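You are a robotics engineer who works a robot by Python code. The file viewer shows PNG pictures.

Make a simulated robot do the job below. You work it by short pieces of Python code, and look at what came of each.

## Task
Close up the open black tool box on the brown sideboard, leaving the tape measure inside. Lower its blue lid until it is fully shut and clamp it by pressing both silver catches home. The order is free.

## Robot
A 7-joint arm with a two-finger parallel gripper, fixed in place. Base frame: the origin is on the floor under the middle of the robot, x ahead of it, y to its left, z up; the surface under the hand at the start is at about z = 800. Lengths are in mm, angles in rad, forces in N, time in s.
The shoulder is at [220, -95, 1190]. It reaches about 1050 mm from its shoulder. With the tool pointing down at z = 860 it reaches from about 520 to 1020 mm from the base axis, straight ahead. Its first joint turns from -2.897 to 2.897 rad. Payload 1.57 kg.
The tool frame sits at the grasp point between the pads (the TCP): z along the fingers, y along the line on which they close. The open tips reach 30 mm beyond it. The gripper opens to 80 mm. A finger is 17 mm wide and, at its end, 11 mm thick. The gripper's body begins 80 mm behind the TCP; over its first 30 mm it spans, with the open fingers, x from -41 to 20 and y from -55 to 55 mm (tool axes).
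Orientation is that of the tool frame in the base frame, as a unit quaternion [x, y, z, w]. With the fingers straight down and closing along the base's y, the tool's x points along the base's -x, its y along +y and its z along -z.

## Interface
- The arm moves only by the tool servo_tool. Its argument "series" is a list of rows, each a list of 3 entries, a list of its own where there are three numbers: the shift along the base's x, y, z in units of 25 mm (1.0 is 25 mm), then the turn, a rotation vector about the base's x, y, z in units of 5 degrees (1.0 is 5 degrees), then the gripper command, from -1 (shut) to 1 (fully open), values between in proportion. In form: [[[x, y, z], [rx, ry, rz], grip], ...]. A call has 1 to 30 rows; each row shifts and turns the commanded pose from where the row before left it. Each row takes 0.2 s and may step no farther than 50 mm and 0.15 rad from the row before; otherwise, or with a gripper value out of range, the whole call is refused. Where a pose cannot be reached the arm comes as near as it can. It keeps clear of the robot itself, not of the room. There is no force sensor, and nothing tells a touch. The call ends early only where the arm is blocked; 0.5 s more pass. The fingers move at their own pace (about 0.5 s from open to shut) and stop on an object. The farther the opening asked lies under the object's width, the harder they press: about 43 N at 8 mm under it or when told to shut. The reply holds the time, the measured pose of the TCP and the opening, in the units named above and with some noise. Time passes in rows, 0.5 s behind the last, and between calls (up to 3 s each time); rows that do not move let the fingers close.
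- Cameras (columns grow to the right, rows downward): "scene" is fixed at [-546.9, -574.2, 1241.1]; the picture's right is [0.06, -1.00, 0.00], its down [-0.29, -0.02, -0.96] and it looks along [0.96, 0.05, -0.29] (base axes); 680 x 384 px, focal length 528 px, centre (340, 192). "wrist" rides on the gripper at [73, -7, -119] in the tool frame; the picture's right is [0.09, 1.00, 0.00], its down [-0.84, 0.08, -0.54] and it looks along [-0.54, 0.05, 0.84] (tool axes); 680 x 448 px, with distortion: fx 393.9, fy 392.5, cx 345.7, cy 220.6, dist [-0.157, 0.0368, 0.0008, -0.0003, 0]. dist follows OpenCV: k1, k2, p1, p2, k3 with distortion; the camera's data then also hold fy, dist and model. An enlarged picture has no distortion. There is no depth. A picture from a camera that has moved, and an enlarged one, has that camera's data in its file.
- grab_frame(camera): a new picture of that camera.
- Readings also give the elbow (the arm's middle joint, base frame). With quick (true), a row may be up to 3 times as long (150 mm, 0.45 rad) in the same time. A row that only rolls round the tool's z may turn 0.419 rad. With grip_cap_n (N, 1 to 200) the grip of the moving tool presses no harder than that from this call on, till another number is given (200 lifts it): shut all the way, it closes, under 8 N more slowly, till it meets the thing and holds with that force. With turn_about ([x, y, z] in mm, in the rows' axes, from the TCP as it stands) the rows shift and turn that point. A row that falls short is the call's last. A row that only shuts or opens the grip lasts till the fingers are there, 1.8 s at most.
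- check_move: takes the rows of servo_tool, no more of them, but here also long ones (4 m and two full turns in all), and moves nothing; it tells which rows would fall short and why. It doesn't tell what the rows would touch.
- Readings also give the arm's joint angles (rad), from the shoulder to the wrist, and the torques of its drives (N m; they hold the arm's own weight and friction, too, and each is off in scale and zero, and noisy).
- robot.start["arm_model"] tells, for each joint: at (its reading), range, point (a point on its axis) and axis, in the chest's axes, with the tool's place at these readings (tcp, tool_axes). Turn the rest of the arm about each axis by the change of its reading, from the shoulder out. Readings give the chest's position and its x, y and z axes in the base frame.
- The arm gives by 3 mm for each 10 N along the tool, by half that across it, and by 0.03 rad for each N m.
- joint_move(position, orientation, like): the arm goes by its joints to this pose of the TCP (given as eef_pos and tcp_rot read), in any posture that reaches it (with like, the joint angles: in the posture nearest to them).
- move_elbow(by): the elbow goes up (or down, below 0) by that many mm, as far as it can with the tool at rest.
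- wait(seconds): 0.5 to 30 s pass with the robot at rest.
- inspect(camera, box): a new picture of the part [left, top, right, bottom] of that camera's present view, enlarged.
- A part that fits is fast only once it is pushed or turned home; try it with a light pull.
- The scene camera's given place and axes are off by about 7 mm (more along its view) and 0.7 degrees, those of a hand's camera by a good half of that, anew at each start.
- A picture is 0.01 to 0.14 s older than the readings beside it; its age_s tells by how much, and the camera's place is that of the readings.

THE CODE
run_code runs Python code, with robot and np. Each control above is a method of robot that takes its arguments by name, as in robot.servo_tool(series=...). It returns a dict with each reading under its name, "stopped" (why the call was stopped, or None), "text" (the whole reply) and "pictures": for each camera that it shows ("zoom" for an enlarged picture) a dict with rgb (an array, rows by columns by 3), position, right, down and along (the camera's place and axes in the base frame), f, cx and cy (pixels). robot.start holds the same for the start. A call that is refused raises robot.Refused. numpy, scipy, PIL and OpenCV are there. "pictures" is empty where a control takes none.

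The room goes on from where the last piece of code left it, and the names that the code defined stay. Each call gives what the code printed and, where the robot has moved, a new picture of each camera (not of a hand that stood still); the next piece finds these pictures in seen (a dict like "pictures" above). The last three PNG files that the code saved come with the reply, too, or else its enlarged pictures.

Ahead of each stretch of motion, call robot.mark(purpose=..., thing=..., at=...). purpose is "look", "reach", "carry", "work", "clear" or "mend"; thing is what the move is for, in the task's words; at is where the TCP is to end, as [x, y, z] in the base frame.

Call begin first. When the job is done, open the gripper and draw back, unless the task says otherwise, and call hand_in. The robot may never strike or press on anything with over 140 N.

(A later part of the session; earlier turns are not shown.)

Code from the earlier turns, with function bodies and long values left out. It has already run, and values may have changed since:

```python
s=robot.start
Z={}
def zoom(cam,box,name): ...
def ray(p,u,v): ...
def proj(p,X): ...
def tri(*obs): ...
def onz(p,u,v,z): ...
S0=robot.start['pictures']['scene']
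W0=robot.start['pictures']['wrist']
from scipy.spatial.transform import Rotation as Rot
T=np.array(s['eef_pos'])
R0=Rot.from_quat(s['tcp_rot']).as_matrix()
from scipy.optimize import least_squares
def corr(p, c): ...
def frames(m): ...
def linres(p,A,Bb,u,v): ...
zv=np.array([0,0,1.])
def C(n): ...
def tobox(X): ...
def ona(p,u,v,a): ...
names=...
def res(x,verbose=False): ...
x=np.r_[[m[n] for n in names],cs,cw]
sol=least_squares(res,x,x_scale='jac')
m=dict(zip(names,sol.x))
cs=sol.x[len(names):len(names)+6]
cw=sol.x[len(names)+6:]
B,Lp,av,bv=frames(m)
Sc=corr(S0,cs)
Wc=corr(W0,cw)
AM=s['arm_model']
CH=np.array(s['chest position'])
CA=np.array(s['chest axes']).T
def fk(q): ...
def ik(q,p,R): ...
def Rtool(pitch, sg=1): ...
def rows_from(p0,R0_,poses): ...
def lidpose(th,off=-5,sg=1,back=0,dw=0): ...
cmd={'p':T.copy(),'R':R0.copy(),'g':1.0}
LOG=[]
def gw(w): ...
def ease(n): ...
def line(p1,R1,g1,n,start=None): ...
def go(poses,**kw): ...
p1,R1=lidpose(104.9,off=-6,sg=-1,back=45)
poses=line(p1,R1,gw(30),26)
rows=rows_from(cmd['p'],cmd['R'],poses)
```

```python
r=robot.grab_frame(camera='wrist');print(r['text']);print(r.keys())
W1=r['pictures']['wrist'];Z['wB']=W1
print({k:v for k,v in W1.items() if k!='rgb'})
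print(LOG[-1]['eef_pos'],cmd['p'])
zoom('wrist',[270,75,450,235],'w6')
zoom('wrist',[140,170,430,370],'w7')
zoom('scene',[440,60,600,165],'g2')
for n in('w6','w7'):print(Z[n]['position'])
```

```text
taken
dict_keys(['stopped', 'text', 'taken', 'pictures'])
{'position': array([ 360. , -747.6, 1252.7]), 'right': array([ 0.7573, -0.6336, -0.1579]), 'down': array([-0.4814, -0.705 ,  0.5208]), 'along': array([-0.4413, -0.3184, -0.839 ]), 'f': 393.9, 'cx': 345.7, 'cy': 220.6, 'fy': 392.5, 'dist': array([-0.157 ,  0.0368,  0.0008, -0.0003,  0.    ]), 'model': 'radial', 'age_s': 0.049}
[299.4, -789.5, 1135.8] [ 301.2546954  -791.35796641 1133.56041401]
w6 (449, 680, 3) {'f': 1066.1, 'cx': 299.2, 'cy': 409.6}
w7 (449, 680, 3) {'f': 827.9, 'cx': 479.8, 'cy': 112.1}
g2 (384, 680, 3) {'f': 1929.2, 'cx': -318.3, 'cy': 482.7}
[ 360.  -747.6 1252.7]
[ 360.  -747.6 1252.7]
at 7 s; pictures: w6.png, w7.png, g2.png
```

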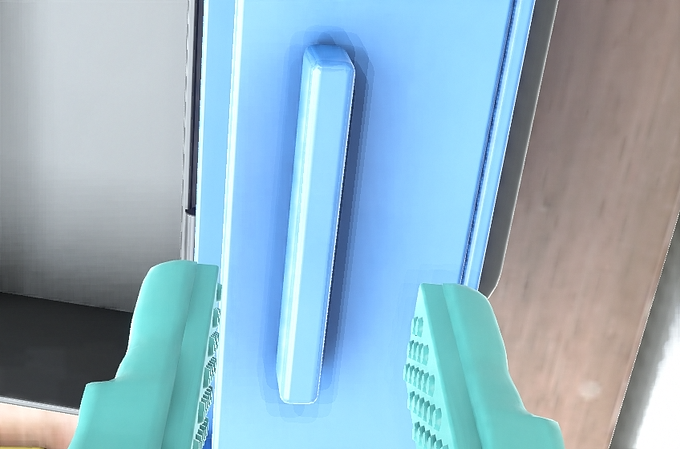

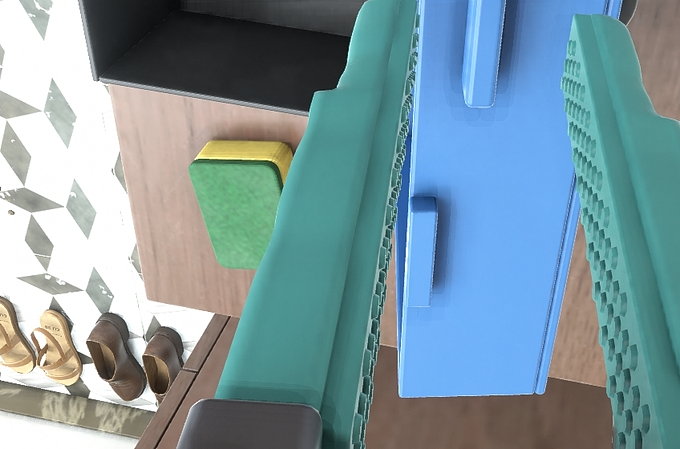

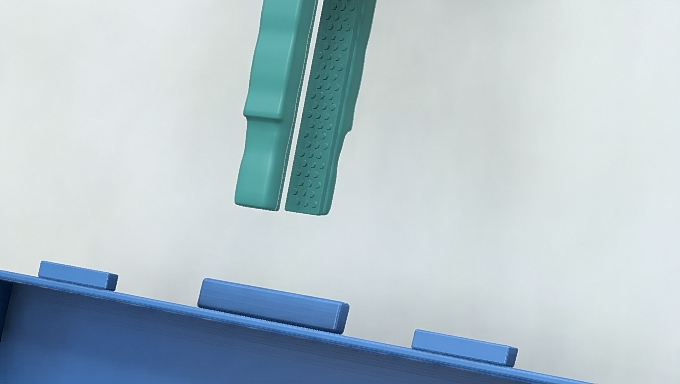

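```python
r1=LOG[-1];T1=np.array(r1['eef_pos']);R1m=Rot.from_quat(r1['tcp_rot']).as_matrix()
res_old=res
NN=len(names)
def shift(p,c,Tc):
    # small rigid error of the arm's reading (world shift, world rot about the TCP)
    Q=Rot.from_rotvec(c[3:]).as_matrix();q=dict(p)
    q['position']=Tc+c[:3]+Q@(p['position']-Tc)
    for k in('right','down','along'):q[k]=Q@p[k]
    return q
def res2(x,verbose=False):
    out=list(res_old(x[:NN+12],False))
    m=dict(zip(names,x[:NN]));cs=x[NN:NN+6];cw=x[NN+6:NN+12];e1=x[NN+12:NN+18]
    B,Lp,a,b=frames(m);L,D,H,LH=m['L'],m['D'],m['H'],m['LH']
    def cam(n): return shift(corr(Z[n],cw),e1,T1) if n[0]=='w' else corr(Z[n],cs)
    def pt(n,X,u,v,sig=.5):
        p=cam(n);dist=np.linalg.norm(X-p['position']);r=(proj(p,X)[0]-[u,v])*dist/p['f']
        if verbose:print(n,u,v,r.round(1))
        out.extend(r/sig)
    def ln(n,A,Bb,u,v,sig=.5):
        p=cam(n);dist=np.linalg.norm(A-p['position']);r=linres(p,A,Bb,u,v)*dist/p['f']
        if verbose:print('line',n,u,v,round(r,1))
        out.append(r/sig)
    la0,la1,lo,lz,lt,tw,to,tz,tt=[m[k] for k in('la0','la1','lo','lz','lt','tw','to','tz','tt')]
    pt('w6',Lp(L/2-tw/2,-to,tz),310,65);pt('w6',Lp(L/2-tw/2,-to,tz+tt),356,68);pt('w6',Lp(L/2+tw/2,-to,tz),283,402);pt('w6',Lp(L/2+tw/2,-to,tz+tt),318,404)
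    pt('w6',Lp(L/2-tw/2,0,tz),303,44,1)
    ln('w6',Lp(100,0,LH),Lp(200,0,LH),535,0);ln('w6',Lp(100,0,LH),Lp(200,0,LH),478,285)
    ln('w6',Lp(100,0,0),Lp(200,0,0),232,0);ln('w6',Lp(100,0,0),Lp(200,0,0),220,250)
    pt('w7',Lp(L,0,0),398,398);pt('w7',Lp(L,0,LH),545,393)
    pt('w7',Lp(L-la1,-lo,lz+lt),438,210);pt('w7',Lp(L-la0,-lo,lz+lt),430,307)
    pt('w7',B(L,0,0),93,81,1);ln('w7',B(L,0,0),B(L,100,0),308,116,1)
    Q=Rot.from_rotvec(e1[3:]).as_matrix()
    tp=lambda v:T1+e1[:3]+Q@R1m@np.array(v)
    pt('g2',tp([0,14.8,30]),304,213,.7);pt('g2',tp([-7.5,-14.8,30]),279,210,1)
    out.extend(e1[:3]/1.2);out.extend(e1[3:]/.004)
    return np.array(out)
x=np.r_[[m[n] for n in names],cs,cw,np.zeros(6)]
res2(x,True);print()
sol=least_squares(res2,x,x_scale='jac');res2(sol.x,True)
m=dict(zip(names,sol.x));print({k:round(float(np.degrees(v) if k in('yaw','th') else v),1) for k,v in m.items()})
cs=sol.x[NN:NN+6];cw=sol.x[NN+6:NN+12];e1=sol.x[NN+12:]
print(cs[:3].round(1),np.degrees(cs[3:]).round(2),cw[:3].round(1),np.degrees(cw[3:]).round(2),e1[:3].round(1),np.degrees(e1[3:]).round(2))
print({k:float(v) for k,v in zip(names,np.sqrt(np.diag(np.linalg.inv(sol.jac.T@sol.jac))).round(2))})
B,Lp,av,bv=frames(m);O=B(0,0,0);Sc=corr(S0,cs)
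print('tab root',tobox(Lp(m['L']/2,0,m['tz']+m['tt']/2)),'tip now',tobox(T1+e1[:3]+30*R1m[:,2]))
p=corr(Z['w6'],cw)
for v in([7.5,14.8,30],[7.5,-14.8,30],[-7.5,14.8,30],[-7.5,-14.8,30]):print(v,proj(p,T1+R1m@np.array(v)).round())
```

```text
w6 310 65 [  4.5 -10.8]
w6 356 68 [  3.9 -10.9]
w6 283 402 [ 3.2 -8. ]
w6 318 404 [ 3.2 -8.2]
w6 303 44 [  4.3 -10.9]
line w6 535 0 3.0
line w6 478 285 2.6
line w6 232 0 4.4
line w6 220 250 3.7
w7 398 398 [ 4.  -6.2]
w7 545 393 [ 3.5 -5.6]
w7 438 210 [ 3.1 -7. ]
w7 430 307 [ 3.3 -7. ]
w7 93 81 [  1.4 -10.1]
line w7 308 116 9.9
g2 304 213 [-0.8 -1.7]
g2 279 210 [ 1.  -1.1]

w6 310 65 [ 0.2 -0. ]
w6 356 68 [-0.1 -0.1]
w6 283 402 [-0.4 -0.1]
w6 318 404 [-0.1 -0.3]
w6 303 44 [0. 0.]
line w6 535 0 -0.1
line w6 478 285 0.1
line w6 232 0 0.2
line w6 220 250 0.1
w7 398 398 [0.2 0. ]
w7 545 393 [-0.   0.4]
w7 438 210 [-0.2  0.2]
w7 430 307 [ 0.1 -0.2]
w7 93 81 [-0.1 -0.3]
line w7 308 116 0.2
g2 304 213 [-0.9 -0.4]
g2 279 210 [0.8 0.2]
{'ox': 243.9, 'oy': -501.8, 'oz': 898.7, 'yaw': -135.2, 'L': 334.0, 'D': 166.8, 'H': 93.4, 'th': 104.9, 'hb': 2.9, 'hz': 0.7, 'LH': 53.5, 'la0': 54.1, 'la1': 93.4, 'lz': 0.4, 'lo': 7.6, 'ca': 73.5, 'cb': -5.4, 'cz': -23.7, 'cw': 35.3, 'lt': 7.8, 'tw': 67.2, 'to': 13.3, 'tz': 12.9, 'tt': 7.5}
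[3.1 1.3 6.1] [-0.57 -0.09 -0.48] [-3.8 -4.8 -3.6] [-0.09 -0.18  0.07] [-0.6  0.2 -0.2] [-0.09  0.06 -0.15]
{'ox': 1.06, 'oy': 0.92, 'oz': 1.51, 'yaw': 0.0, 'L': 1.77, 'D': 1.0, 'H': 1.03, 'th': 0.01, 'hb': 0.45, 'hz': 0.57, 'LH': 0.49, 'la0': 0.55, 'la1': 0.65, 'lz': 0.77, 'lo': 0.35, 'ca': 0.62, 'cb': 0.64, 'cz': 0.86, 'cw': 0.82, 'lt': 0.8, 'tw': 0.57, 'to': 0.41, 'tz': 0.43, 'tt': 0.46}
tab root [167.  228.8 160.5] tip now [163.5 237.9 207.3]
[7.5, 14.8, 30] [[422. 285.]]
[7.5, -14.8, 30] [[229. 269.]]
[-7.5, 14.8, 30] [[408. 369.]]
[-7.5, -14.8, 30] [[224. 355.]]
at 7 s; pictures: none, as the robot has not moved
```

```python
cmd['p']=T1+e1[:3]*0.5
p2,R2=lidpose(104.9,off=-6,sg=-1,back=0)
poses=line(p2,R2,gw(24),9)
arc=[(*lidpose(104.9*(1-t),off=-6,sg=-1),-1) for t in ease(29)]
print(robot.check_move(series=rows_from(cmd['p'],cmd['R'],[poses[-1]]+arc))['text'])
robot.mark(purpose='reach',thing='blue lid',at=p2.round().tolist())
r=go(poses)
zoom('wrist',[270,110,450,270],'w8')
zoom('scene',[460,110,560,170],'g3')
```

```text
every row is in reach
stopped None t 9.3 grip 23.7
 tip(box) meas [166.7 230.6 161.4] cmd [167.  229.3 163. ] rot err deg [ 0.17  0.26 -0.11]
 q [1.215, 0.895, -0.433, 1.159, -0.199, 1.504, 0.321] tau [0.29, -28.63, -3.65, -11.32, 0.31, -0.03, 0.02]
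w8 (449, 680, 3) {'f': 1078.1, 'cx': 299.2, 'cy': 311.4}
g3 (384, 680, 3) {'f': 3376.1, 'cx': -748.0, 'cy': 524.8}
at 9 s; pictures: scene, wrist, w8.png, g3.png
```

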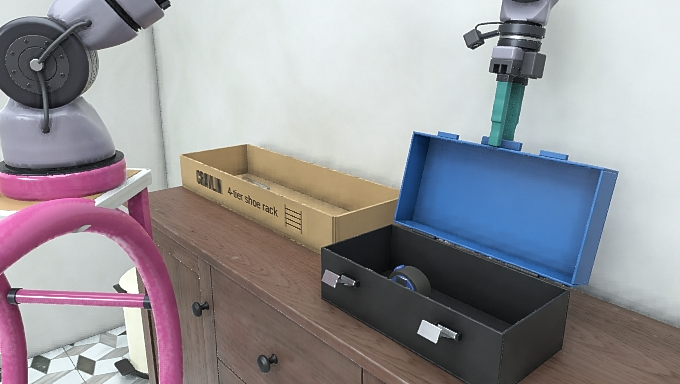

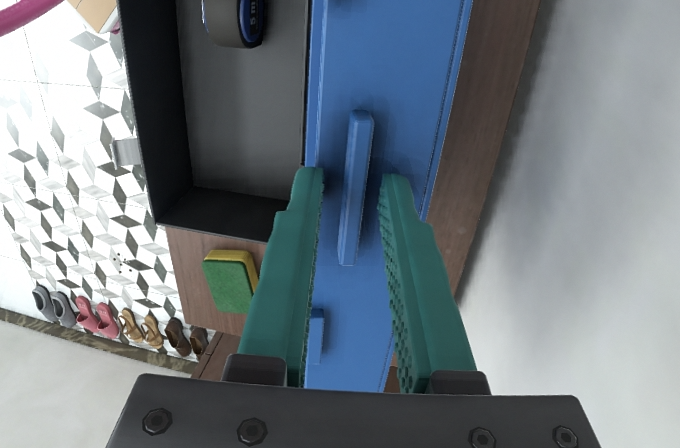

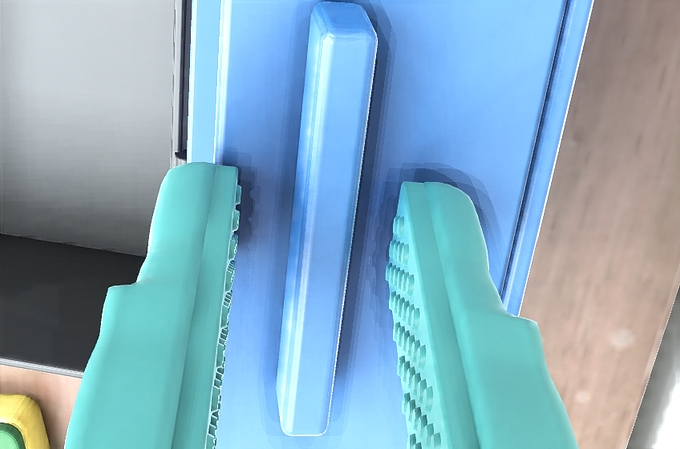

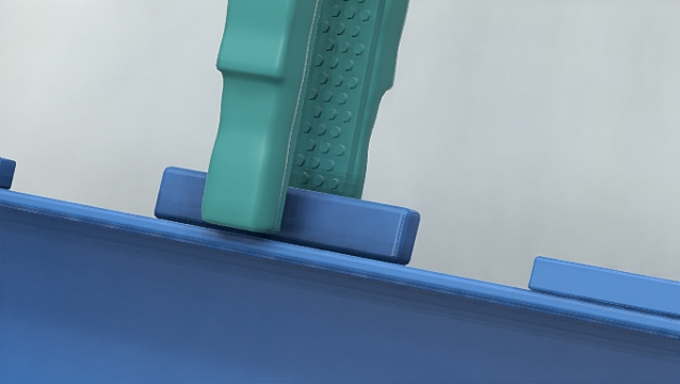

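```python
robot.mark(purpose='reach',thing='blue lid',at=cmd['p'].round().tolist())
r=go([(cmd['p'],cmd['R'],-1)],grip_cap_n=10)
if 3<r['grip_width']<11:
    ths=104.9-(104.9-50)*ease(18)
    arc=[(*lidpose(t,off=-6,sg=-1),-1) for t in ths]
    robot.mark(purpose='work',thing='blue lid',at=arc[-1][0].round().tolist())
    r=go(arc)
    zoom('wrist',[270,110,450,270],'w9')
```

```text
stopped None t 10.9 grip 8.9
 tip(box) meas [166.6 229.7 162. ] cmd [167.  229.3 163. ] rot err deg [0.02 0.05 0.15]
 q [1.216, 0.894, -0.431, 1.161, -0.197, 1.503, 0.316] tau [0.52, -28.77, -3.12, -11.38, 0.45, 0.43, 0.0]
stopped None t 15.3 grip 8.9
 tip(box) meas [168.7  71.4 142.1] cmd [167.   71.2 142.8] rot err deg [0.4  0.44 0.03]
 q [2.15, 0.557, 0.253, 2.105, 1.194, 0.695, -1.0] tau [0.1, -20.48, 2.79, -8.23, 0.66, 0.92, 0.17]
w9 (449, 680, 3) {'f': 1078.1, 'cx': 299.2, 'cy': 311.4}
at 15 s; pictures: scene, wrist, w9.png
```

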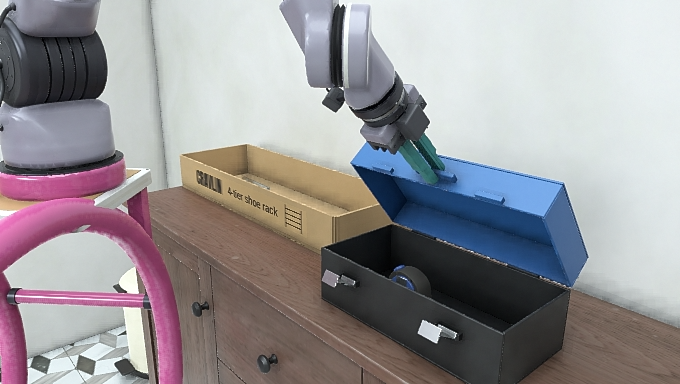

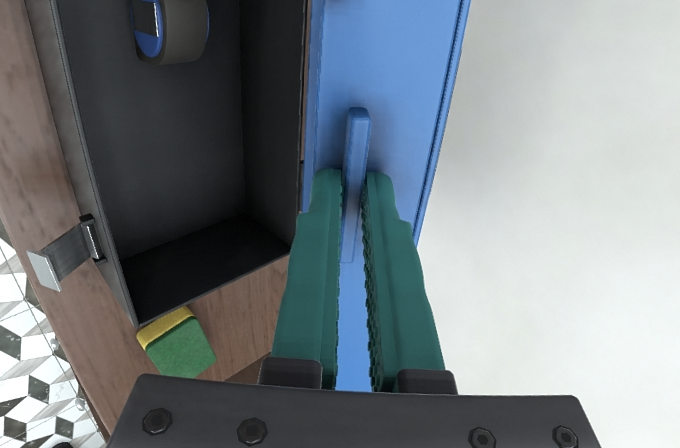

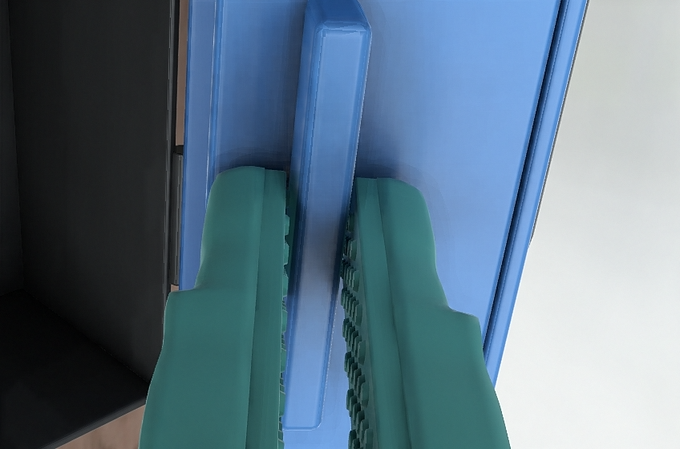

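```python
ths=50-(50-0.0)*ease(20)
arc=[(*lidpose(t,off=-6,sg=-1),-1) for t in ths]
print(robot.check_move(series=rows_from(cmd['p'],cmd['R'],arc))['text'])
robot.mark(purpose='work',thing='blue lid',at=arc[-1][0].round().tolist())
r=go(arc)
zoom('wrist',[200,80,480,370],'w10')
zoom('scene',[400,240,600,384],'s11')
```

```text
every row is in reach
stopped None t 19.5 grip 9.0
 tip(box) meas [165.   -0.9  15.9] cmd [167.   -2.5  16.7] rot err deg [0.38 0.44 0.05]
 q [2.662, 1.365, 0.438, 1.95, 0.993, 1.447, -2.058] tau [0.68, -24.4, 8.17, 0.44, 0.09, 1.52, -0.02]
w10 (449, 680, 3) {'f': 581.5, 'cx': 349.0, 'cy': 217.6}
s11 (384, 680, 3) {'f': 1406.7, 'cx': -86.7, 'cy': -128.0}
at 20 s; pictures: scene, wrist, w10.png, s11.png
```

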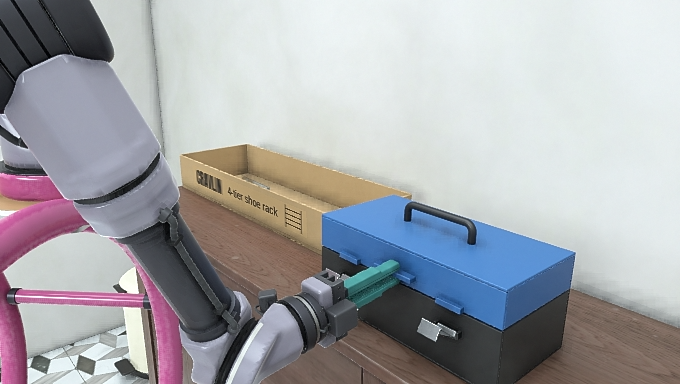

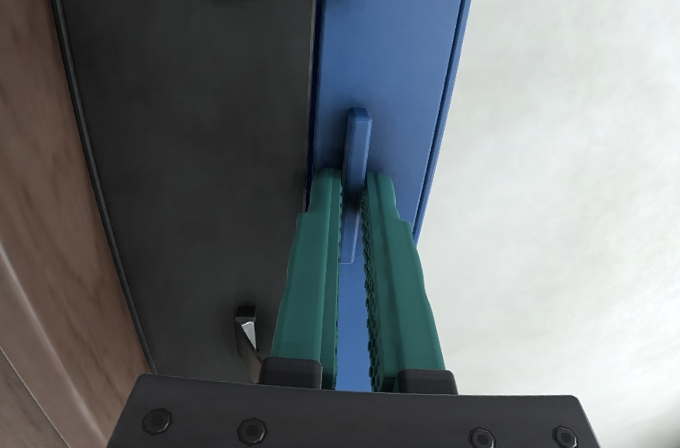

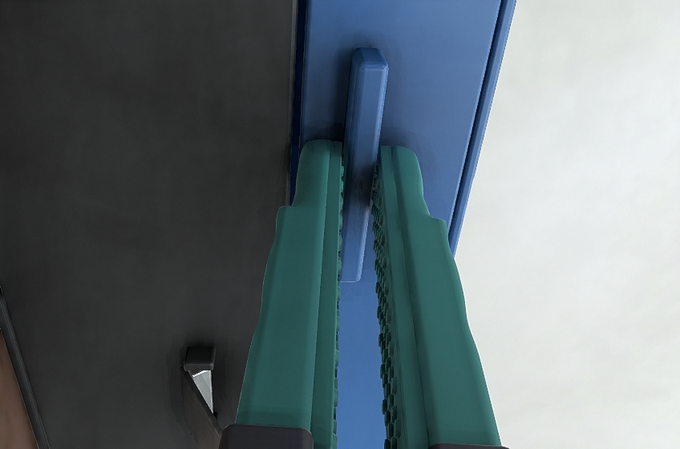

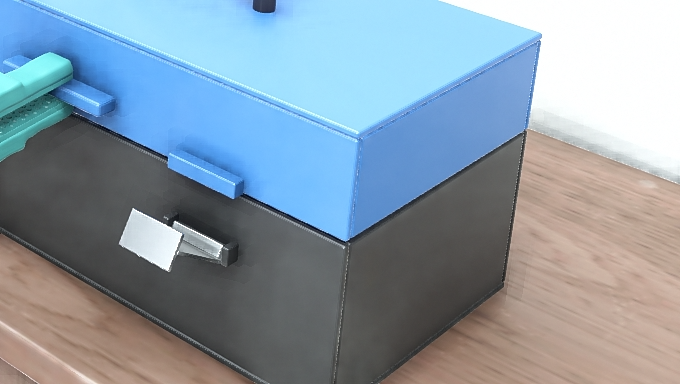

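```python
zoom('scene',[480,305,540,345],'s12')
zoom('scene',[545,275,590,305],'s13')
zoom('wrist',[270,0,370,70],'w11')
```

```text
s12 (384, 680, 3) {'f': 5064.2, 'cx': -1292.0, 'cy': -1084.8}
s13 (384, 680, 3) {'f': 6752.2, 'cx': -2572.0, 'cy': -1062.4}
w11 (449, 680, 3) {'f': 2212.4, 'cx': 493.1, 'cy': 1319.8}
at 20 s; pictures: s12.png, s13.png, w11.png
```

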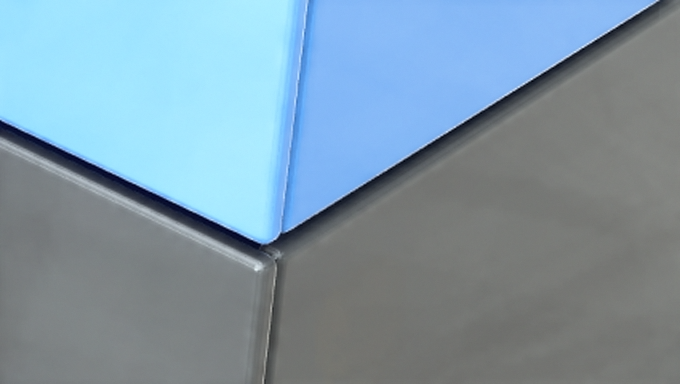

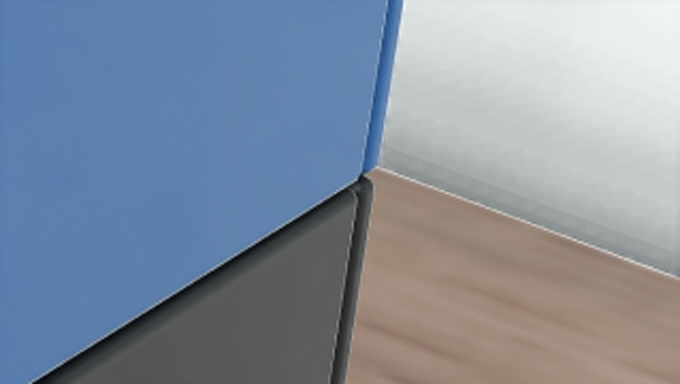

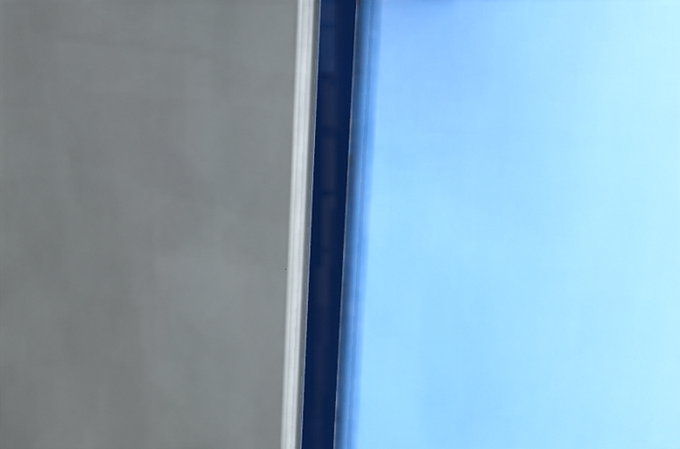

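```python
arc=[(*lidpose(t,off=-6,sg=-1),-1) for t in(-0.35,-0.7,-1.0)]
robot.mark(purpose='work',thing='blue lid',at=arc[-1][0].round().tolist())
r=go(arc)
zoom('scene',[480,305,540,345],'s12')
zoom('wrist',[270,0,370,70],'w11')
zoom('wrist',[200,280,300,390],'w12')
```

```text
stopped None t 20.3 grip 9.0
 tip(box) meas [165.5  -1.5  14. ] cmd [167.   -2.8  13.6] rot err deg [ 0.38  0.32 -0.1 ]
 q [2.665, 1.382, 0.442, 1.937, 0.977, 1.459, -2.061] tau [-0.03, -22.26, 6.36, -0.87, 0.43, 0.18, 0.06]
s12 (384, 680, 3) {'f': 5064.2, 'cx': -1292.0, 'cy': -1084.8}
w11 (449, 680, 3) {'f': 2212.4, 'cx': 493.1, 'cy': 1319.8}
w12 (449, 680, 3) {'f': 1486.9, 'cx': 716.2, 'cy': -226.5}
at 20 s; pictures: scene, wrist, s12.png, w11.png, w12.png
```

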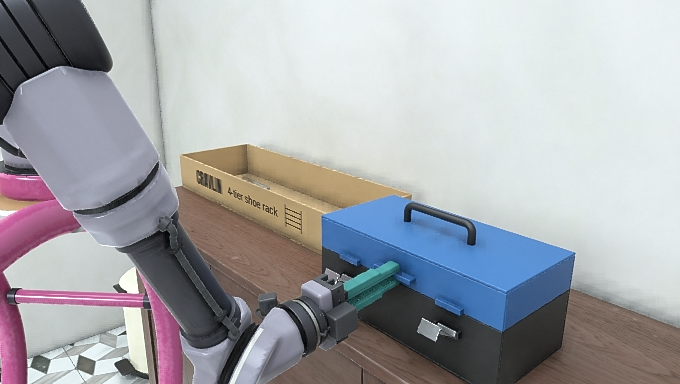

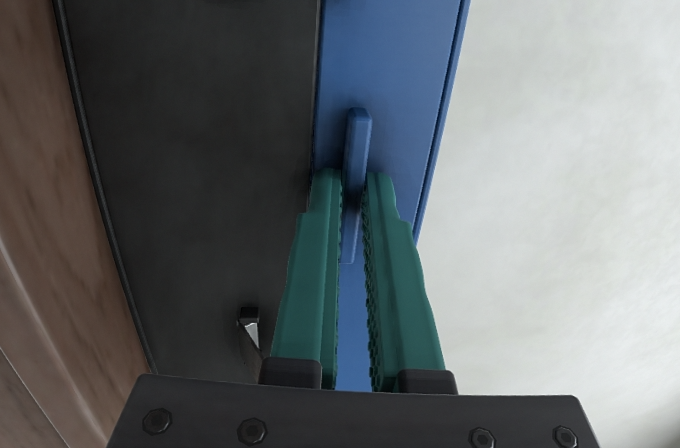

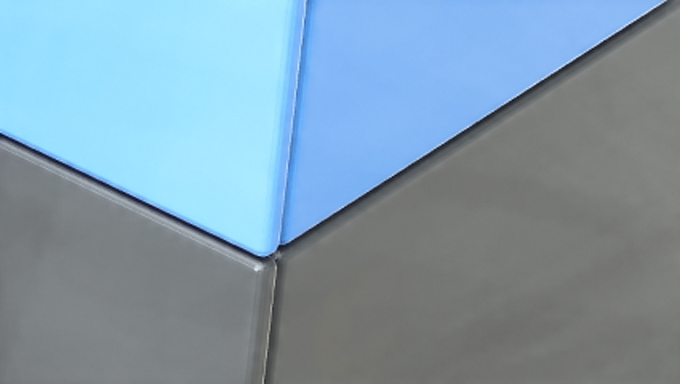

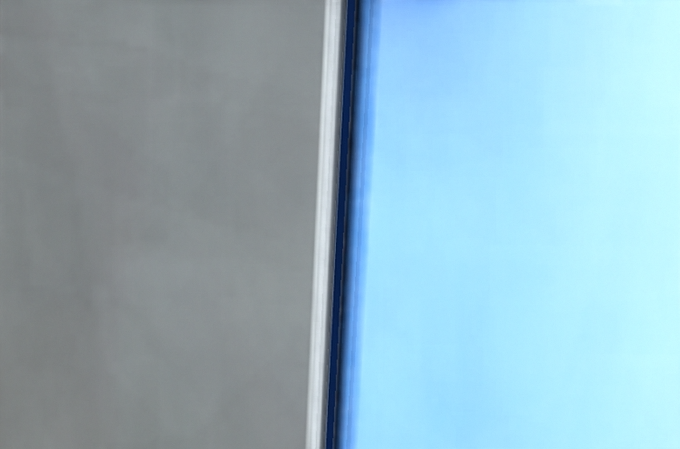

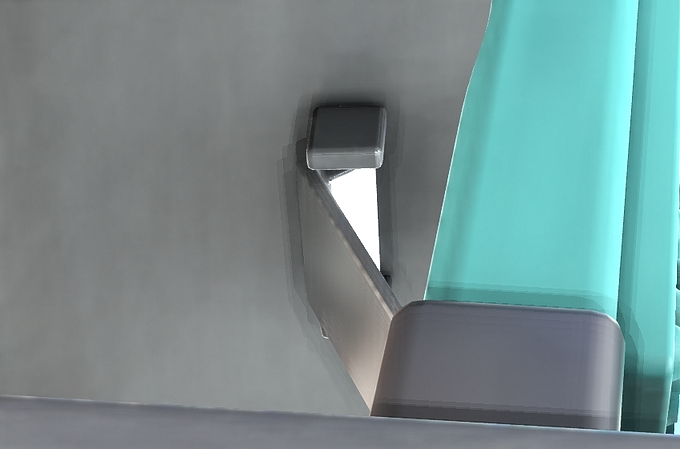

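```python
from scipy.interpolate import PchipInterpolator,CubicSpline
def tippose(a_,b_,z_,pitch):
    R=Rtool(pitch,-1);return B(a_,b_,z_)-30*R[:,2],R
def path(way,n,gfun):
    # way: rows of (a,b,z,pitch) of the fingertips' centre
    way=np.array(way,float);d=np.r_[0,np.cumsum(np.linalg.norm(np.diff(way[:,:3],axis=0),axis=1))]
    f=PchipInterpolator(d,way);out=[]
    for t in ease(n):
        w=f(t*d[-1]);out.append((*tippose(*w),gfun(t*d[-1])))
    return out
for n,ca in(('c1',m['ca']),('c2',m['L']-m['ca'])):
    pts={'c1':[(218,124,-1),(301,166,1),(273,242,1),(189,197,-1)],'c2':[(228,125,-1),(347,188,1),(316,279,1),(194,212,-1)]}[n]
    print(n,[tuple(ona(C(n),u,v,ca+sg*29.6/2)[1:].tolist()) for u,v,sg in pts])
aR=m['L']-m['ca'];aL=m['ca']
rel=[(cmd['p'],cmd['R'],gw(20))]
way=[(167,-2.8,13.6,-7),(167,-22,14,-6),(190,-40,-12,0),(225,-44,-39,5),(aR,-40,-41,6)]
P=path(way,18,lambda d:gw(20) if d<30 else -1)
print(robot.check_move(series=rows_from(cmd['p'],cmd['R'],rel+P))['text'])
robot.mark(purpose='clear',thing='blue lid',at=cmd['p'].round().tolist())
r=go(rel)
robot.mark(purpose='reach',thing='right silver catch',at=P[-1][0].round().tolist())
r=go(P)
zoom('scene',[395,285,495,365],'s14')
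zoom('wrist',[250,80,480,260],'w13')
```

```text
c1 [(-38.8, -5.6), (-39.0, -5.2), (-47.3, -21.6), (-47.7, -21.6)]
c2 [(-39.1, -5.5), (-40.1, -5.1), (-47.6, -21.5), (-48.0, -21.2)]
every row is in reach
stopped None t 21.1 grip 19.8
 tip(box) meas [165.1  -1.6  12.7] cmd [167.   -2.8  13.6] rot err deg [ 0.26  0.19 -0.02]
 q [2.663, 1.384, 0.442, 1.934, 0.977, 1.459, -2.059] tau [0.53, -24.26, 6.91, -0.34, 0.43, 0.86, 0.06]
stopped None t 25.0 grip 0.0
 tip(box) meas [260.  -39.2 -43. ] cmd [260.5 -40.  -41. ] rot err deg [-0.09 -0.31 -0.11]
 q [2.522, 1.342, 0.23, 1.67, 0.974, 1.504, -1.841] tau [0.8, -26.32, 4.26, -3.66, 0.56, 0.94, -0.05]
s14 (384, 680, 3) {'f': 2532.1, 'cx': -164.0, 'cy': -446.4}
w13 (449, 680, 3) {'f': 944.1, 'cx': 290.5, 'cy': 352.4}
at 25 s; pictures: scene, wrist, s14.png, w13.png
```

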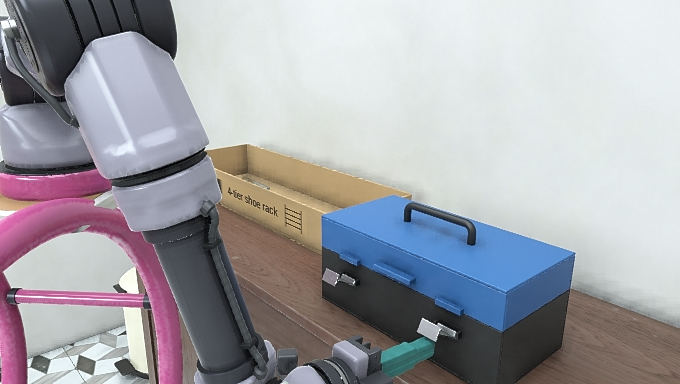

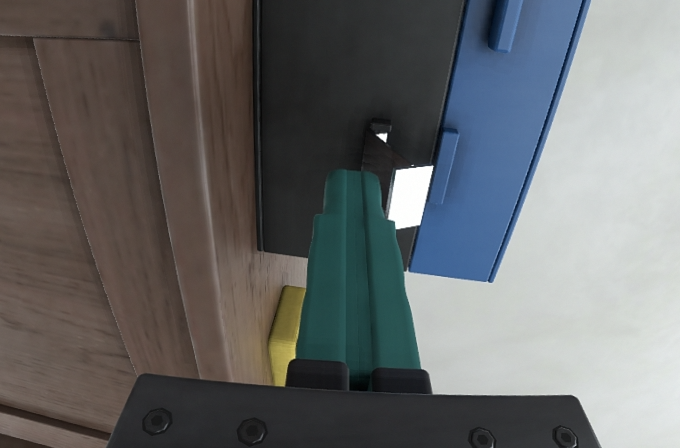

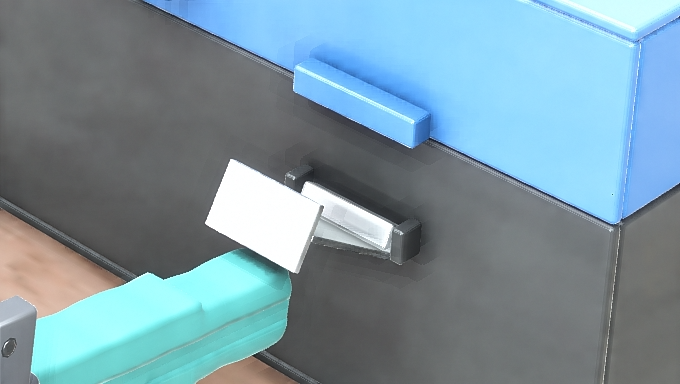

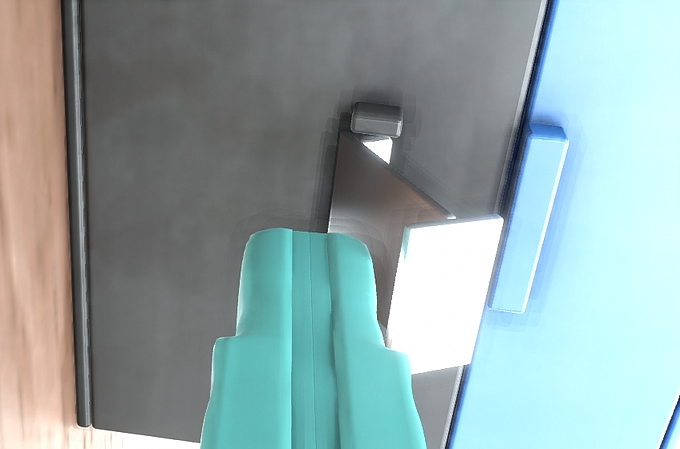

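```python
r2=LOG[-1];T2=np.array(r2['eef_pos']);R2m=Rot.from_quat(r2['tcp_rot']).as_matrix()
pw=C('w13');ps=C('s14')
for nm,a1,a2 in[('hook top near',(503,216),(231,159)),('lip near',(410,227),(206,223)),('hook top far',(471,364),(320,205)),('ledge near top',(569,139),(311,57)),('ledge near bottom',(531,138),(294,68)),('boss near top outer',(403,119),(286,173))]:
    X,e=tri((pw,*a1),(ps,*a2));print(nm,tobox(X),e)
print('wrist only',[ona(pw,u,v,aR-14.8) for u,v in[(503,216),(410,227),(402,224),(455,216),(340,129)]])
print('boss',[ona(pw,u,v,aR-20) for u,v in[(403,119),(351,118),(402,107),(355,102)]])
for v in([7.5,11,30],[7.5,-11,30],[7.5,0,30],[-7.5,11,30],[-7.5,0,30],[-7.5,-11,30]):print(v,tobox(T2+R2m@np.array(v)),proj(pw,T2+R2m@np.array(v)).round(),proj(ps,T2+R2m@np.array(v)).round())
```

```text
hook top near [243.4 -35.   -9.2] [2.7, 2.7]
lip near [243.4 -43.9 -25. ] [2.9, 2.9]
hook top far [273.1 -36.2  -8.8] [2.9, 2.9]
ledge near top [240.3   0.8   6.6] [2.7, 2.7]
ledge near bottom [238.4  -2.    0.7] [5.4, 5.4]
boss near top outer [238.5  -4.9 -27.3] [2.6, 2.6]
wrist only [array([245.7, -33.5, -11. ]), array([245.7, -42.9, -27.2]), array([245.7, -42.1, -28.6]), array([245.7, -36.1, -19.4]), array([245.7,   0.8, -41.5])]
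boss [array([240.5,  -3.8, -29.3]), array([240.5,  -7. , -39.5]), array([240.5,   3.7, -29.5]), array([240.5,   3.2, -39.2])]
[7.5, 11, 30] [252.5 -38.1 -32. ] [[377. 247.]] [[249. 265.]]
[7.5, -11, 30] [252.5 -40.3 -53.9] [[251. 237.]] [[239. 341.]]
[7.5, 0, 30] [252.5 -39.2 -43. ] [[314. 242.]] [[244. 303.]]
[-7.5, 11, 30] [267.5 -38.1 -32.1] [[365. 321.]] [[295. 290.]]
[-7.5, 0, 30] [267.5 -39.2 -43. ] [[305. 316.]] [[289. 329.]]
[-7.5, -11, 30] [267.5 -40.3 -53.9] [[245. 311.]] [[284. 367.]]
at 25 s; pictures: none, as the robot has not moved
```

```python
Z['wC']=seen['wrist']
def fitpose(obs,Tc,Rc,verbose=True):
    def f(e,vb=False):
        out=[]
        for n,X,u,v in obs:
            p=shift(corr(Z[n],cw),e,Tc);r_=(proj(p,X)[0]-[u,v])*np.linalg.norm(X-p['position'])/p['f']
            if vb:print(n,u,v,r_.round(1))
            out.extend(r_/.5)
        return np.r_[out,e[:3]/5,e[3:]/.01]
    so=least_squares(f,np.zeros(6),x_scale='jac');f(so.x,verbose);e=so.x
    print('shift(box axes)',np.round([e[:3]@av,e[:3]@bv,e[2]],1),'rot',np.degrees([e[3:]@av,e[3:]@bv,e[5]]).round(2))
    Q=Rot.from_rotvec(e[3:]).as_matrix();tip=Tc+e[:3]+30*Q@Rc[:,2]
    print('true tip',tobox(tip),'reading',tobox(Tc+30*Rc[:,2]),'cmd',tobox(cmd['p']+30*cmd['R'][:,2]))
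    return e,tip
L_=m['L'];l0,l1=L_-m['la1'],L_-m['la0'];lo,lz,lt=m['lo'],m['lz'],m['lt']
obs=[('w13',B(l0,-lo,lz+lt),570,139),('w13',B(l0,-lo,lz),531,136),('w13',B(l1,-lo,lz+lt),524,314),('w13',B(l1,-lo,lz),490,310),('w13',B(l0,0,lz+lt),563,125),
('w13',B(aR-14.8,-39.2,-5.4),504,216),('w13',B(aR-14.8,-47.7,-21.5),409,227),('w13',B(aR+14.8,-39.2,-5.4),471,364),
('w13',B(L_,0,-m['H']),78,428),('wC',B(L_,0,m['LH']),493,283),('wC',B(L_,0,.4),409,272),
('wC',B(L_/2+m['tw']/2,-m['to'],m['tz']+m['tt']),511,52)]
print(Z['wC']['position'],Z['w13']['position'],T2+R2m@np.array([73,-7,-119]))
e2,tip=fitpose(obs,T2,R2m)
Q=Rot.from_rotvec(e2[3:]).as_matrix()
for v in([7.5,11,30],[-7.5,11,30],[-7.5,0,30],[-7.5,-11,30]):print(v,proj(ps,T2+e2[:3]+Q@R2m@np.array(v)).round())
pw2=shift(pw,e2,T2)
print('lever',[ona(pw2,u,v,aR-14.8) for u,v in[(503,216),(410,227),(402,224),(455,216),(448,219),(340,129)]])
print('boss',[ona(pw2,u,v,aR-19.6) for u,v in[(403,119),(351,118),(402,107),(355,102)]])
```

```text
[ -19.7 -500.   864.7] [ -19.7 -500.   864.7] [ -21.08735189 -499.99930265  863.79971656]
w13 570 139 [-0.2 -0.4]
w13 531 136 [-0.4 -0.8]
w13 524 314 [-0.  -0.3]
w13 490 310 [-0.5 -0.4]
w13 563 125 [ 0.2 -0.1]
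w13 504 216 [0.5 0.6]
w13 409 227 [0.4 0.2]
w13 471 364 [0.3 0.4]
w13 78 428 [ 0.1 -0.2]
wC 493 283 [0.2 0.3]
wC 409 272 [-0.2  0.3]
wC 511 52 [-0.3  0.4]
shift(box axes) [ 1.9 -0.2  6. ] rot [-0.38  0.01  0.16]
true tip [261.9 -39.4 -37.2] reading [260.  -39.2 -43. ] cmd [260.5 -40.  -41. ]
[7.5, 11, 30] [[256. 249.]]
[-7.5, 11, 30] [[302. 274.]]
[-7.5, 0, 30] [[296. 313.]]
[-7.5, -11, 30] [[290. 351.]]
lever [array([245.7, -37.9,  -5.9]), array([245.7, -47.2, -21.7]), array([245.7, -46.4, -23. ]), array([245.7, -40.5, -14.2]), array([245.7, -42.1, -15.4]), array([245.7,  -4.5, -35.9])]
boss [array([240.9,  -8.2, -23.9]), array([240.9, -11.4, -33.9]), array([240.9,  -0.8, -24.2]), array([240.9,  -1.3, -33.6])]
at 25 s; pictures: none, as the robot has not moved
```

```python
Pv=np.array([-5.2,-28.8]);PITCH=6
def catch_tip(phi,u=34.5,n=6.5,extra=0):
    f=np.radians(phi);E=Pv+u*np.array([-np.sin(f),np.cos(f)])+n*np.array([-np.cos(f),-np.sin(f)])
    pp=np.radians(PITCH);return E-11*np.array([np.sin(pp),np.cos(pp)])+np.array([extra,0])
offR=np.array([1.0,0.0,3.7])
cur=tobox(cmd['p']+30*cmd['R'][:,2])
way=[(*cur,PITCH)]+[(*(np.r_[aR,catch_tip(f)]-offR),PITCH) for f in(60,50,40,30,20,10,0)]
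print(np.round(way,1))
P=path(way,18,lambda d:-1)
robot.mark(purpose='work',thing='right silver catch',at=P[-1][0].round().tolist())
r=go(P);Z['wD']=None
zoom('scene',[395,275,495,355],'s15')
zoom('wrist',[250,60,480,260],'w14')
zoom('scene',[480,305,540,345],'s12b')
```

```text
[[260.5 -40.  -41.    6. ]
 [259.5 -39.5 -31.8   6. ]
 [259.5 -37.  -26.2   6. ]
 [259.5 -33.5 -21.2   6. ]
 [259.5 -29.2 -16.8   6. ]
 [259.5 -24.3 -13.2   6. ]
 [259.5 -18.7 -10.6   6. ]
 [259.5 -12.8  -8.9   6. ]]
stopped None t 28.8 grip 0.0
 tip(box) meas [258.4 -13.2  -9.7] cmd [259.5 -12.8  -8.9] rot err deg [-0.09 -0.31 -0.11]
 q [2.489, 1.274, 0.248, 1.726, 1.033, 1.48, -1.826] tau [0.06, -26.36, 4.62, -4.63, 0.62, 1.12, 0.04]
s15 (384, 680, 3) {'f': 2532.1, 'cx': -164.0, 'cy': -398.4}
w14 (449, 680, 3) {'f': 844.8, 'cx': 295.4, 'cy': 362.6}
s12b (384, 680, 3) {'f': 5064.2, 'cx': -1292.0, 'cy': -1084.8}
at 29 s; pictures: scene, wrist, s15.png, w14.png, s12b.png
```

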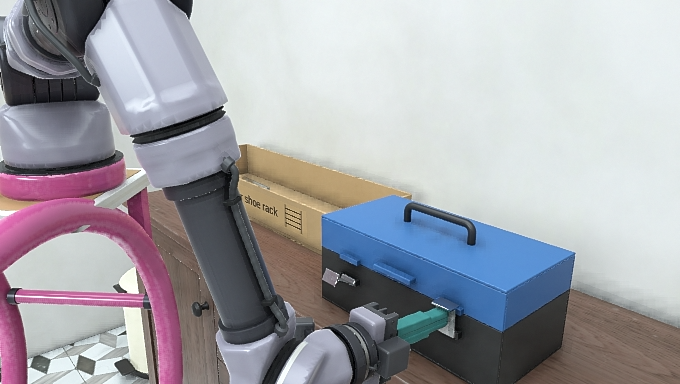

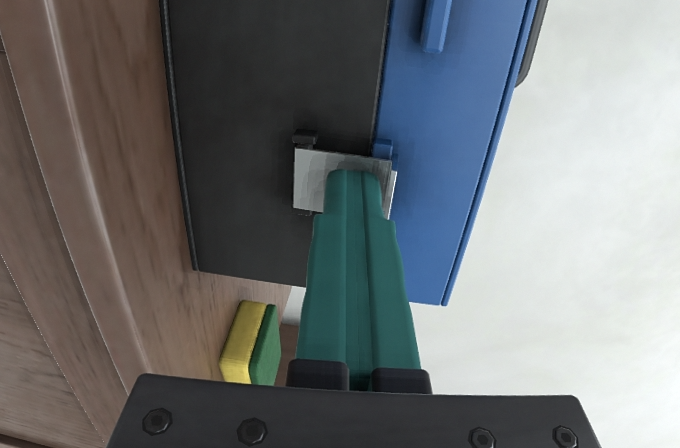

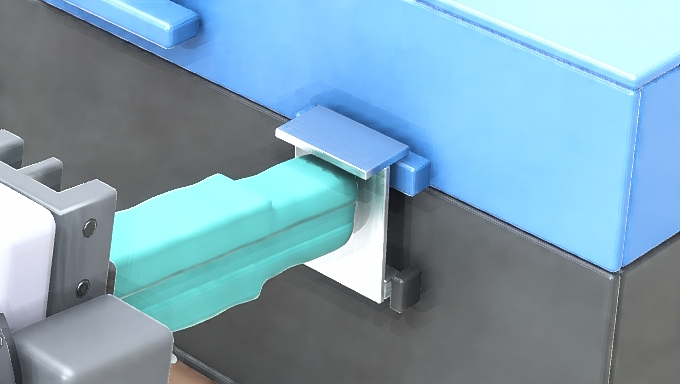

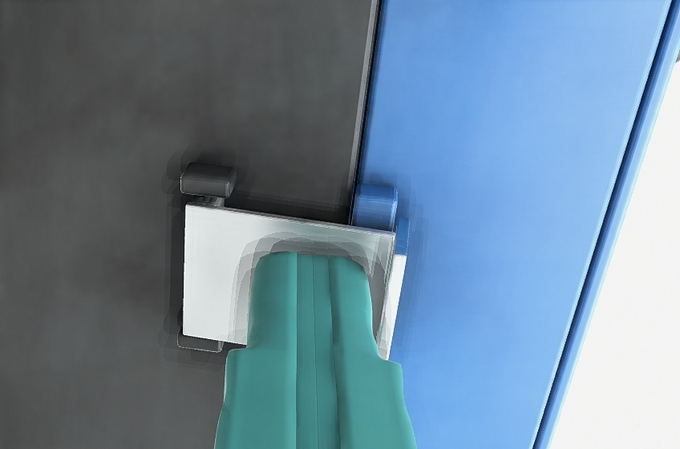

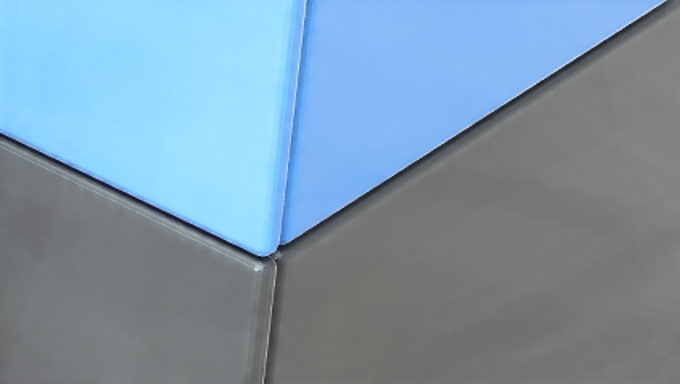

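```python
zoom('scene',[425,292,475,342],'s16')
ps=C('s15')
print([ona(ps,u,v,aR+sg*14.8) for u,v,sg in[(409,146,1),(366,170,1),(276,129,-1),(319,105,-1),(385,168,1),(380,302,1)]])
zoom('wrist',[280,120,410,205],'w15')
```

```text
s16 (384, 680, 3) {'f': 4051.3, 'cx': -504.8, 'cy': -768.0}
[array([275.3,  -6.4,  14.8]), array([275.3, -24.2,  14.6]), array([245.7, -23.1,  13.2]), array([245.7,  -5.4,  13.9]), array([275.3, -16.1,  12.1]), array([275.3, -13.5, -28. ])]
w15 (449, 680, 3) {'f': 2029.8, 'cx': 343.4, 'cy': 528.9}
at 29 s; pictures: s16.png, w15.png
```

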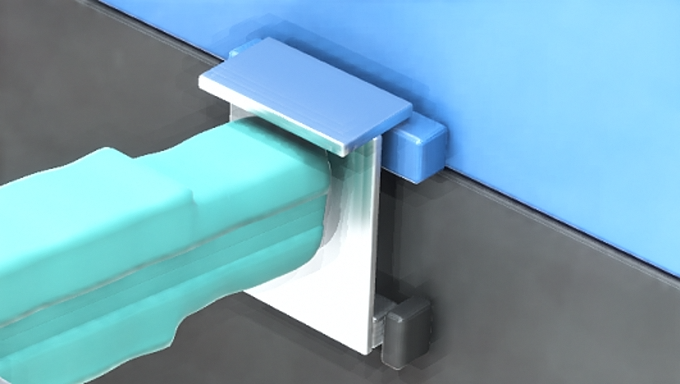

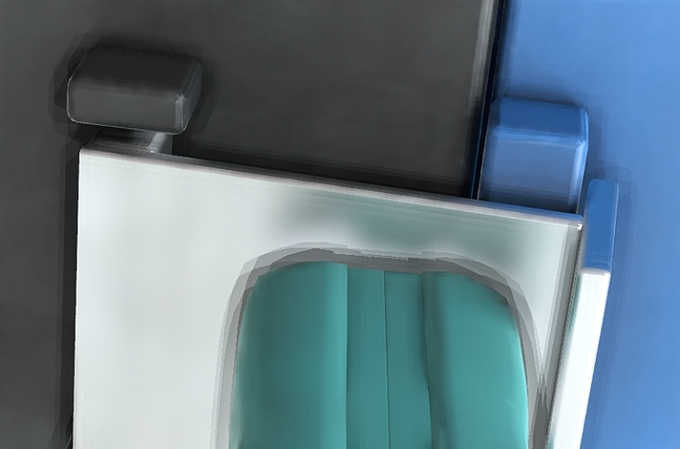

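```python
cur=tobox(cmd['p']+30*cmd['R'][:,2])
P=line(cmd['p']+3.5*bv,cmd['R'],-1,4)
robot.mark(purpose='work',thing='right silver catch',at=P[-1][0].round().tolist())
r=go(P)
zoom('scene',[425,292,475,342],'s17')
zoom('wrist',[280,120,410,205],'w16')
zoom('scene',[480,305,540,345],'s12c')
```

```text
stopped None t 30.1 grip 0.0
 tip(box) meas [260.9 -10.5  -9.5] cmd [259.5  -9.3  -8.9] rot err deg [ 0.01  0.09 -0.28]
 q [2.48, 1.271, 0.248, 1.726, 1.045, 1.475, -1.824] tau [-1.46, -24.94, 5.24, -3.95, 0.57, 0.5, -0.04]
s17 (384, 680, 3) {'f': 4051.3, 'cx': -504.8, 'cy': -768.0}
w16 (449, 680, 3) {'f': 2029.8, 'cx': 343.4, 'cy': 528.9}
s12c (384, 680, 3) {'f': 5064.2, 'cx': -1292.0, 'cy': -1084.8}
at 30 s; pictures: scene, wrist, s17.png, w16.png, s12c.png
```

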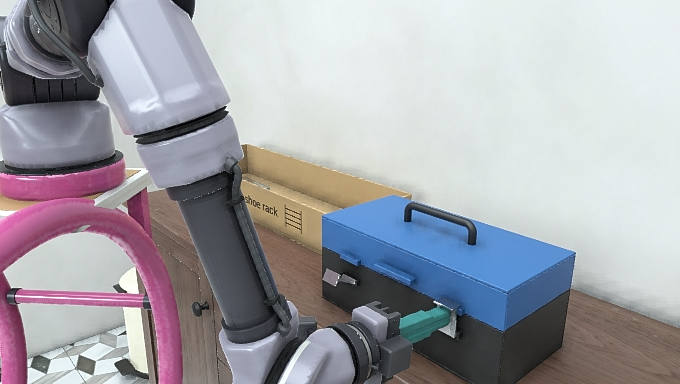

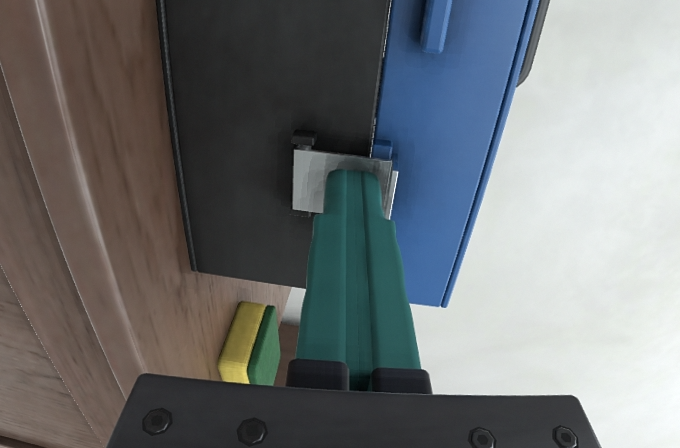

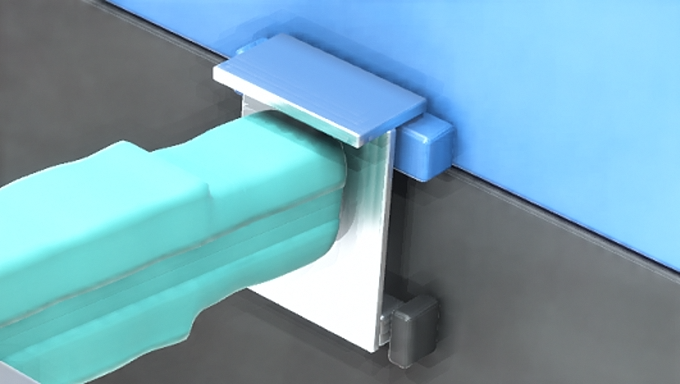

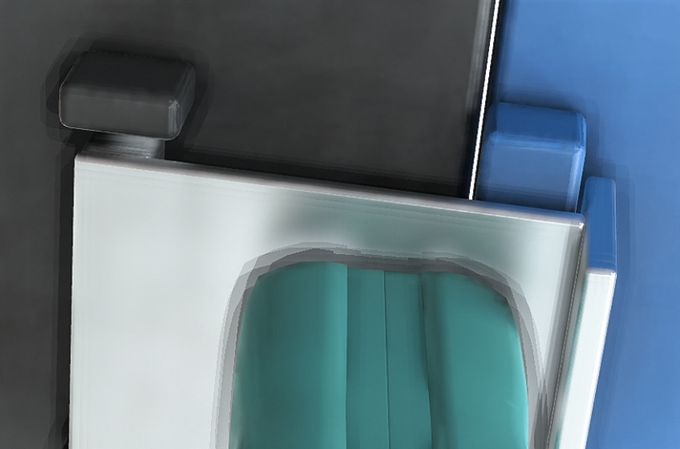

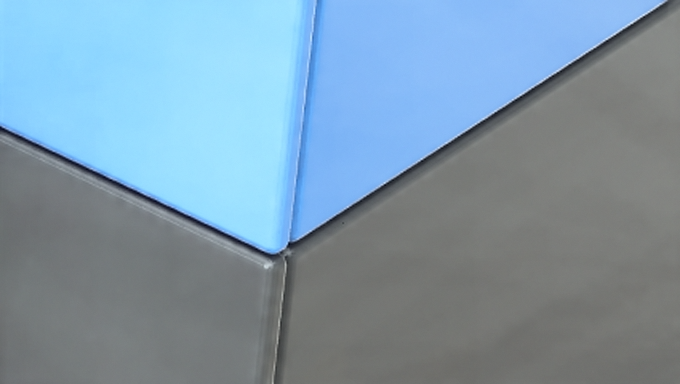

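```python
zoom('scene',[442,300,470,320],'s18')
zoom('scene',[442,322,470,342],'s19')
zoom('wrist',[360,130,410,180],'w17')
ps=C('s17')
print([ona(ps,u,v,aR+sg*14.8) for u,v,sg in[(427,99,1),(360,138,1),(213,67,-1),(283,33,-1),(390,132,1),(374,352,1)]])
print('ledge',[ona(ps,u,v,l1) for u,v in[(430,139),(456,123),(425,183),(452,165)]])
ps=C('s16')
print([ona(ps,u,v,aR+sg*14.8) for u,v,sg in[(412,104,1),(345,146,1),(198,77,-1),(268,38,-1),(377,140,1),(366,354,1)]])
print('ledge',[ona(ps,u,v,l1) for u,v in[(422,141),(448,125),(417,184),(444,166)]])
```

```text
s18 (384, 680, 3) {'f': 8440.3, 'cx': -1516.0, 'cy': -1696.0}
s19 (384, 680, 3) {'f': 8440.3, 'cx': -1516.0, 'cy': -2048.0}
w17 (449, 680, 3) {'f': 3446.1, 'cx': -8.1, 'cy': 806.4}
[array([275.3,  -2.3,  14. ]), array([275.3, -19.8,  13.5]), array([245.7, -19.6,  13.6]), array([245.7,  -1.4,  13.3]), array([275.3, -11.8,  11.6]), array([275.3, -11.2, -28.8])]
ledge [array([279.9,  -7.4,  10.7]), array([279.9,  -0.5,  11. ]), array([279.9,  -7.7,   2.9]), array([279.9,  -0.6,   3.4])]
[array([275.3,  -6.4,  14.6]), array([275.3, -23.6,  13.5]), array([245.7, -23.4,  13.1]), array([245.7,  -5.4,  13.8]), array([275.3, -15.1,  11.4]), array([275.3, -13.4, -28.3])]
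ledge [array([279.9,  -9.5,  11.1]), array([279.9,  -2.7,  11.5]), array([279.9,  -9.9,   3.6]), array([279.9,  -2.8,   4.1])]
at 30 s; pictures: s18.png, s19.png, w17.png
```

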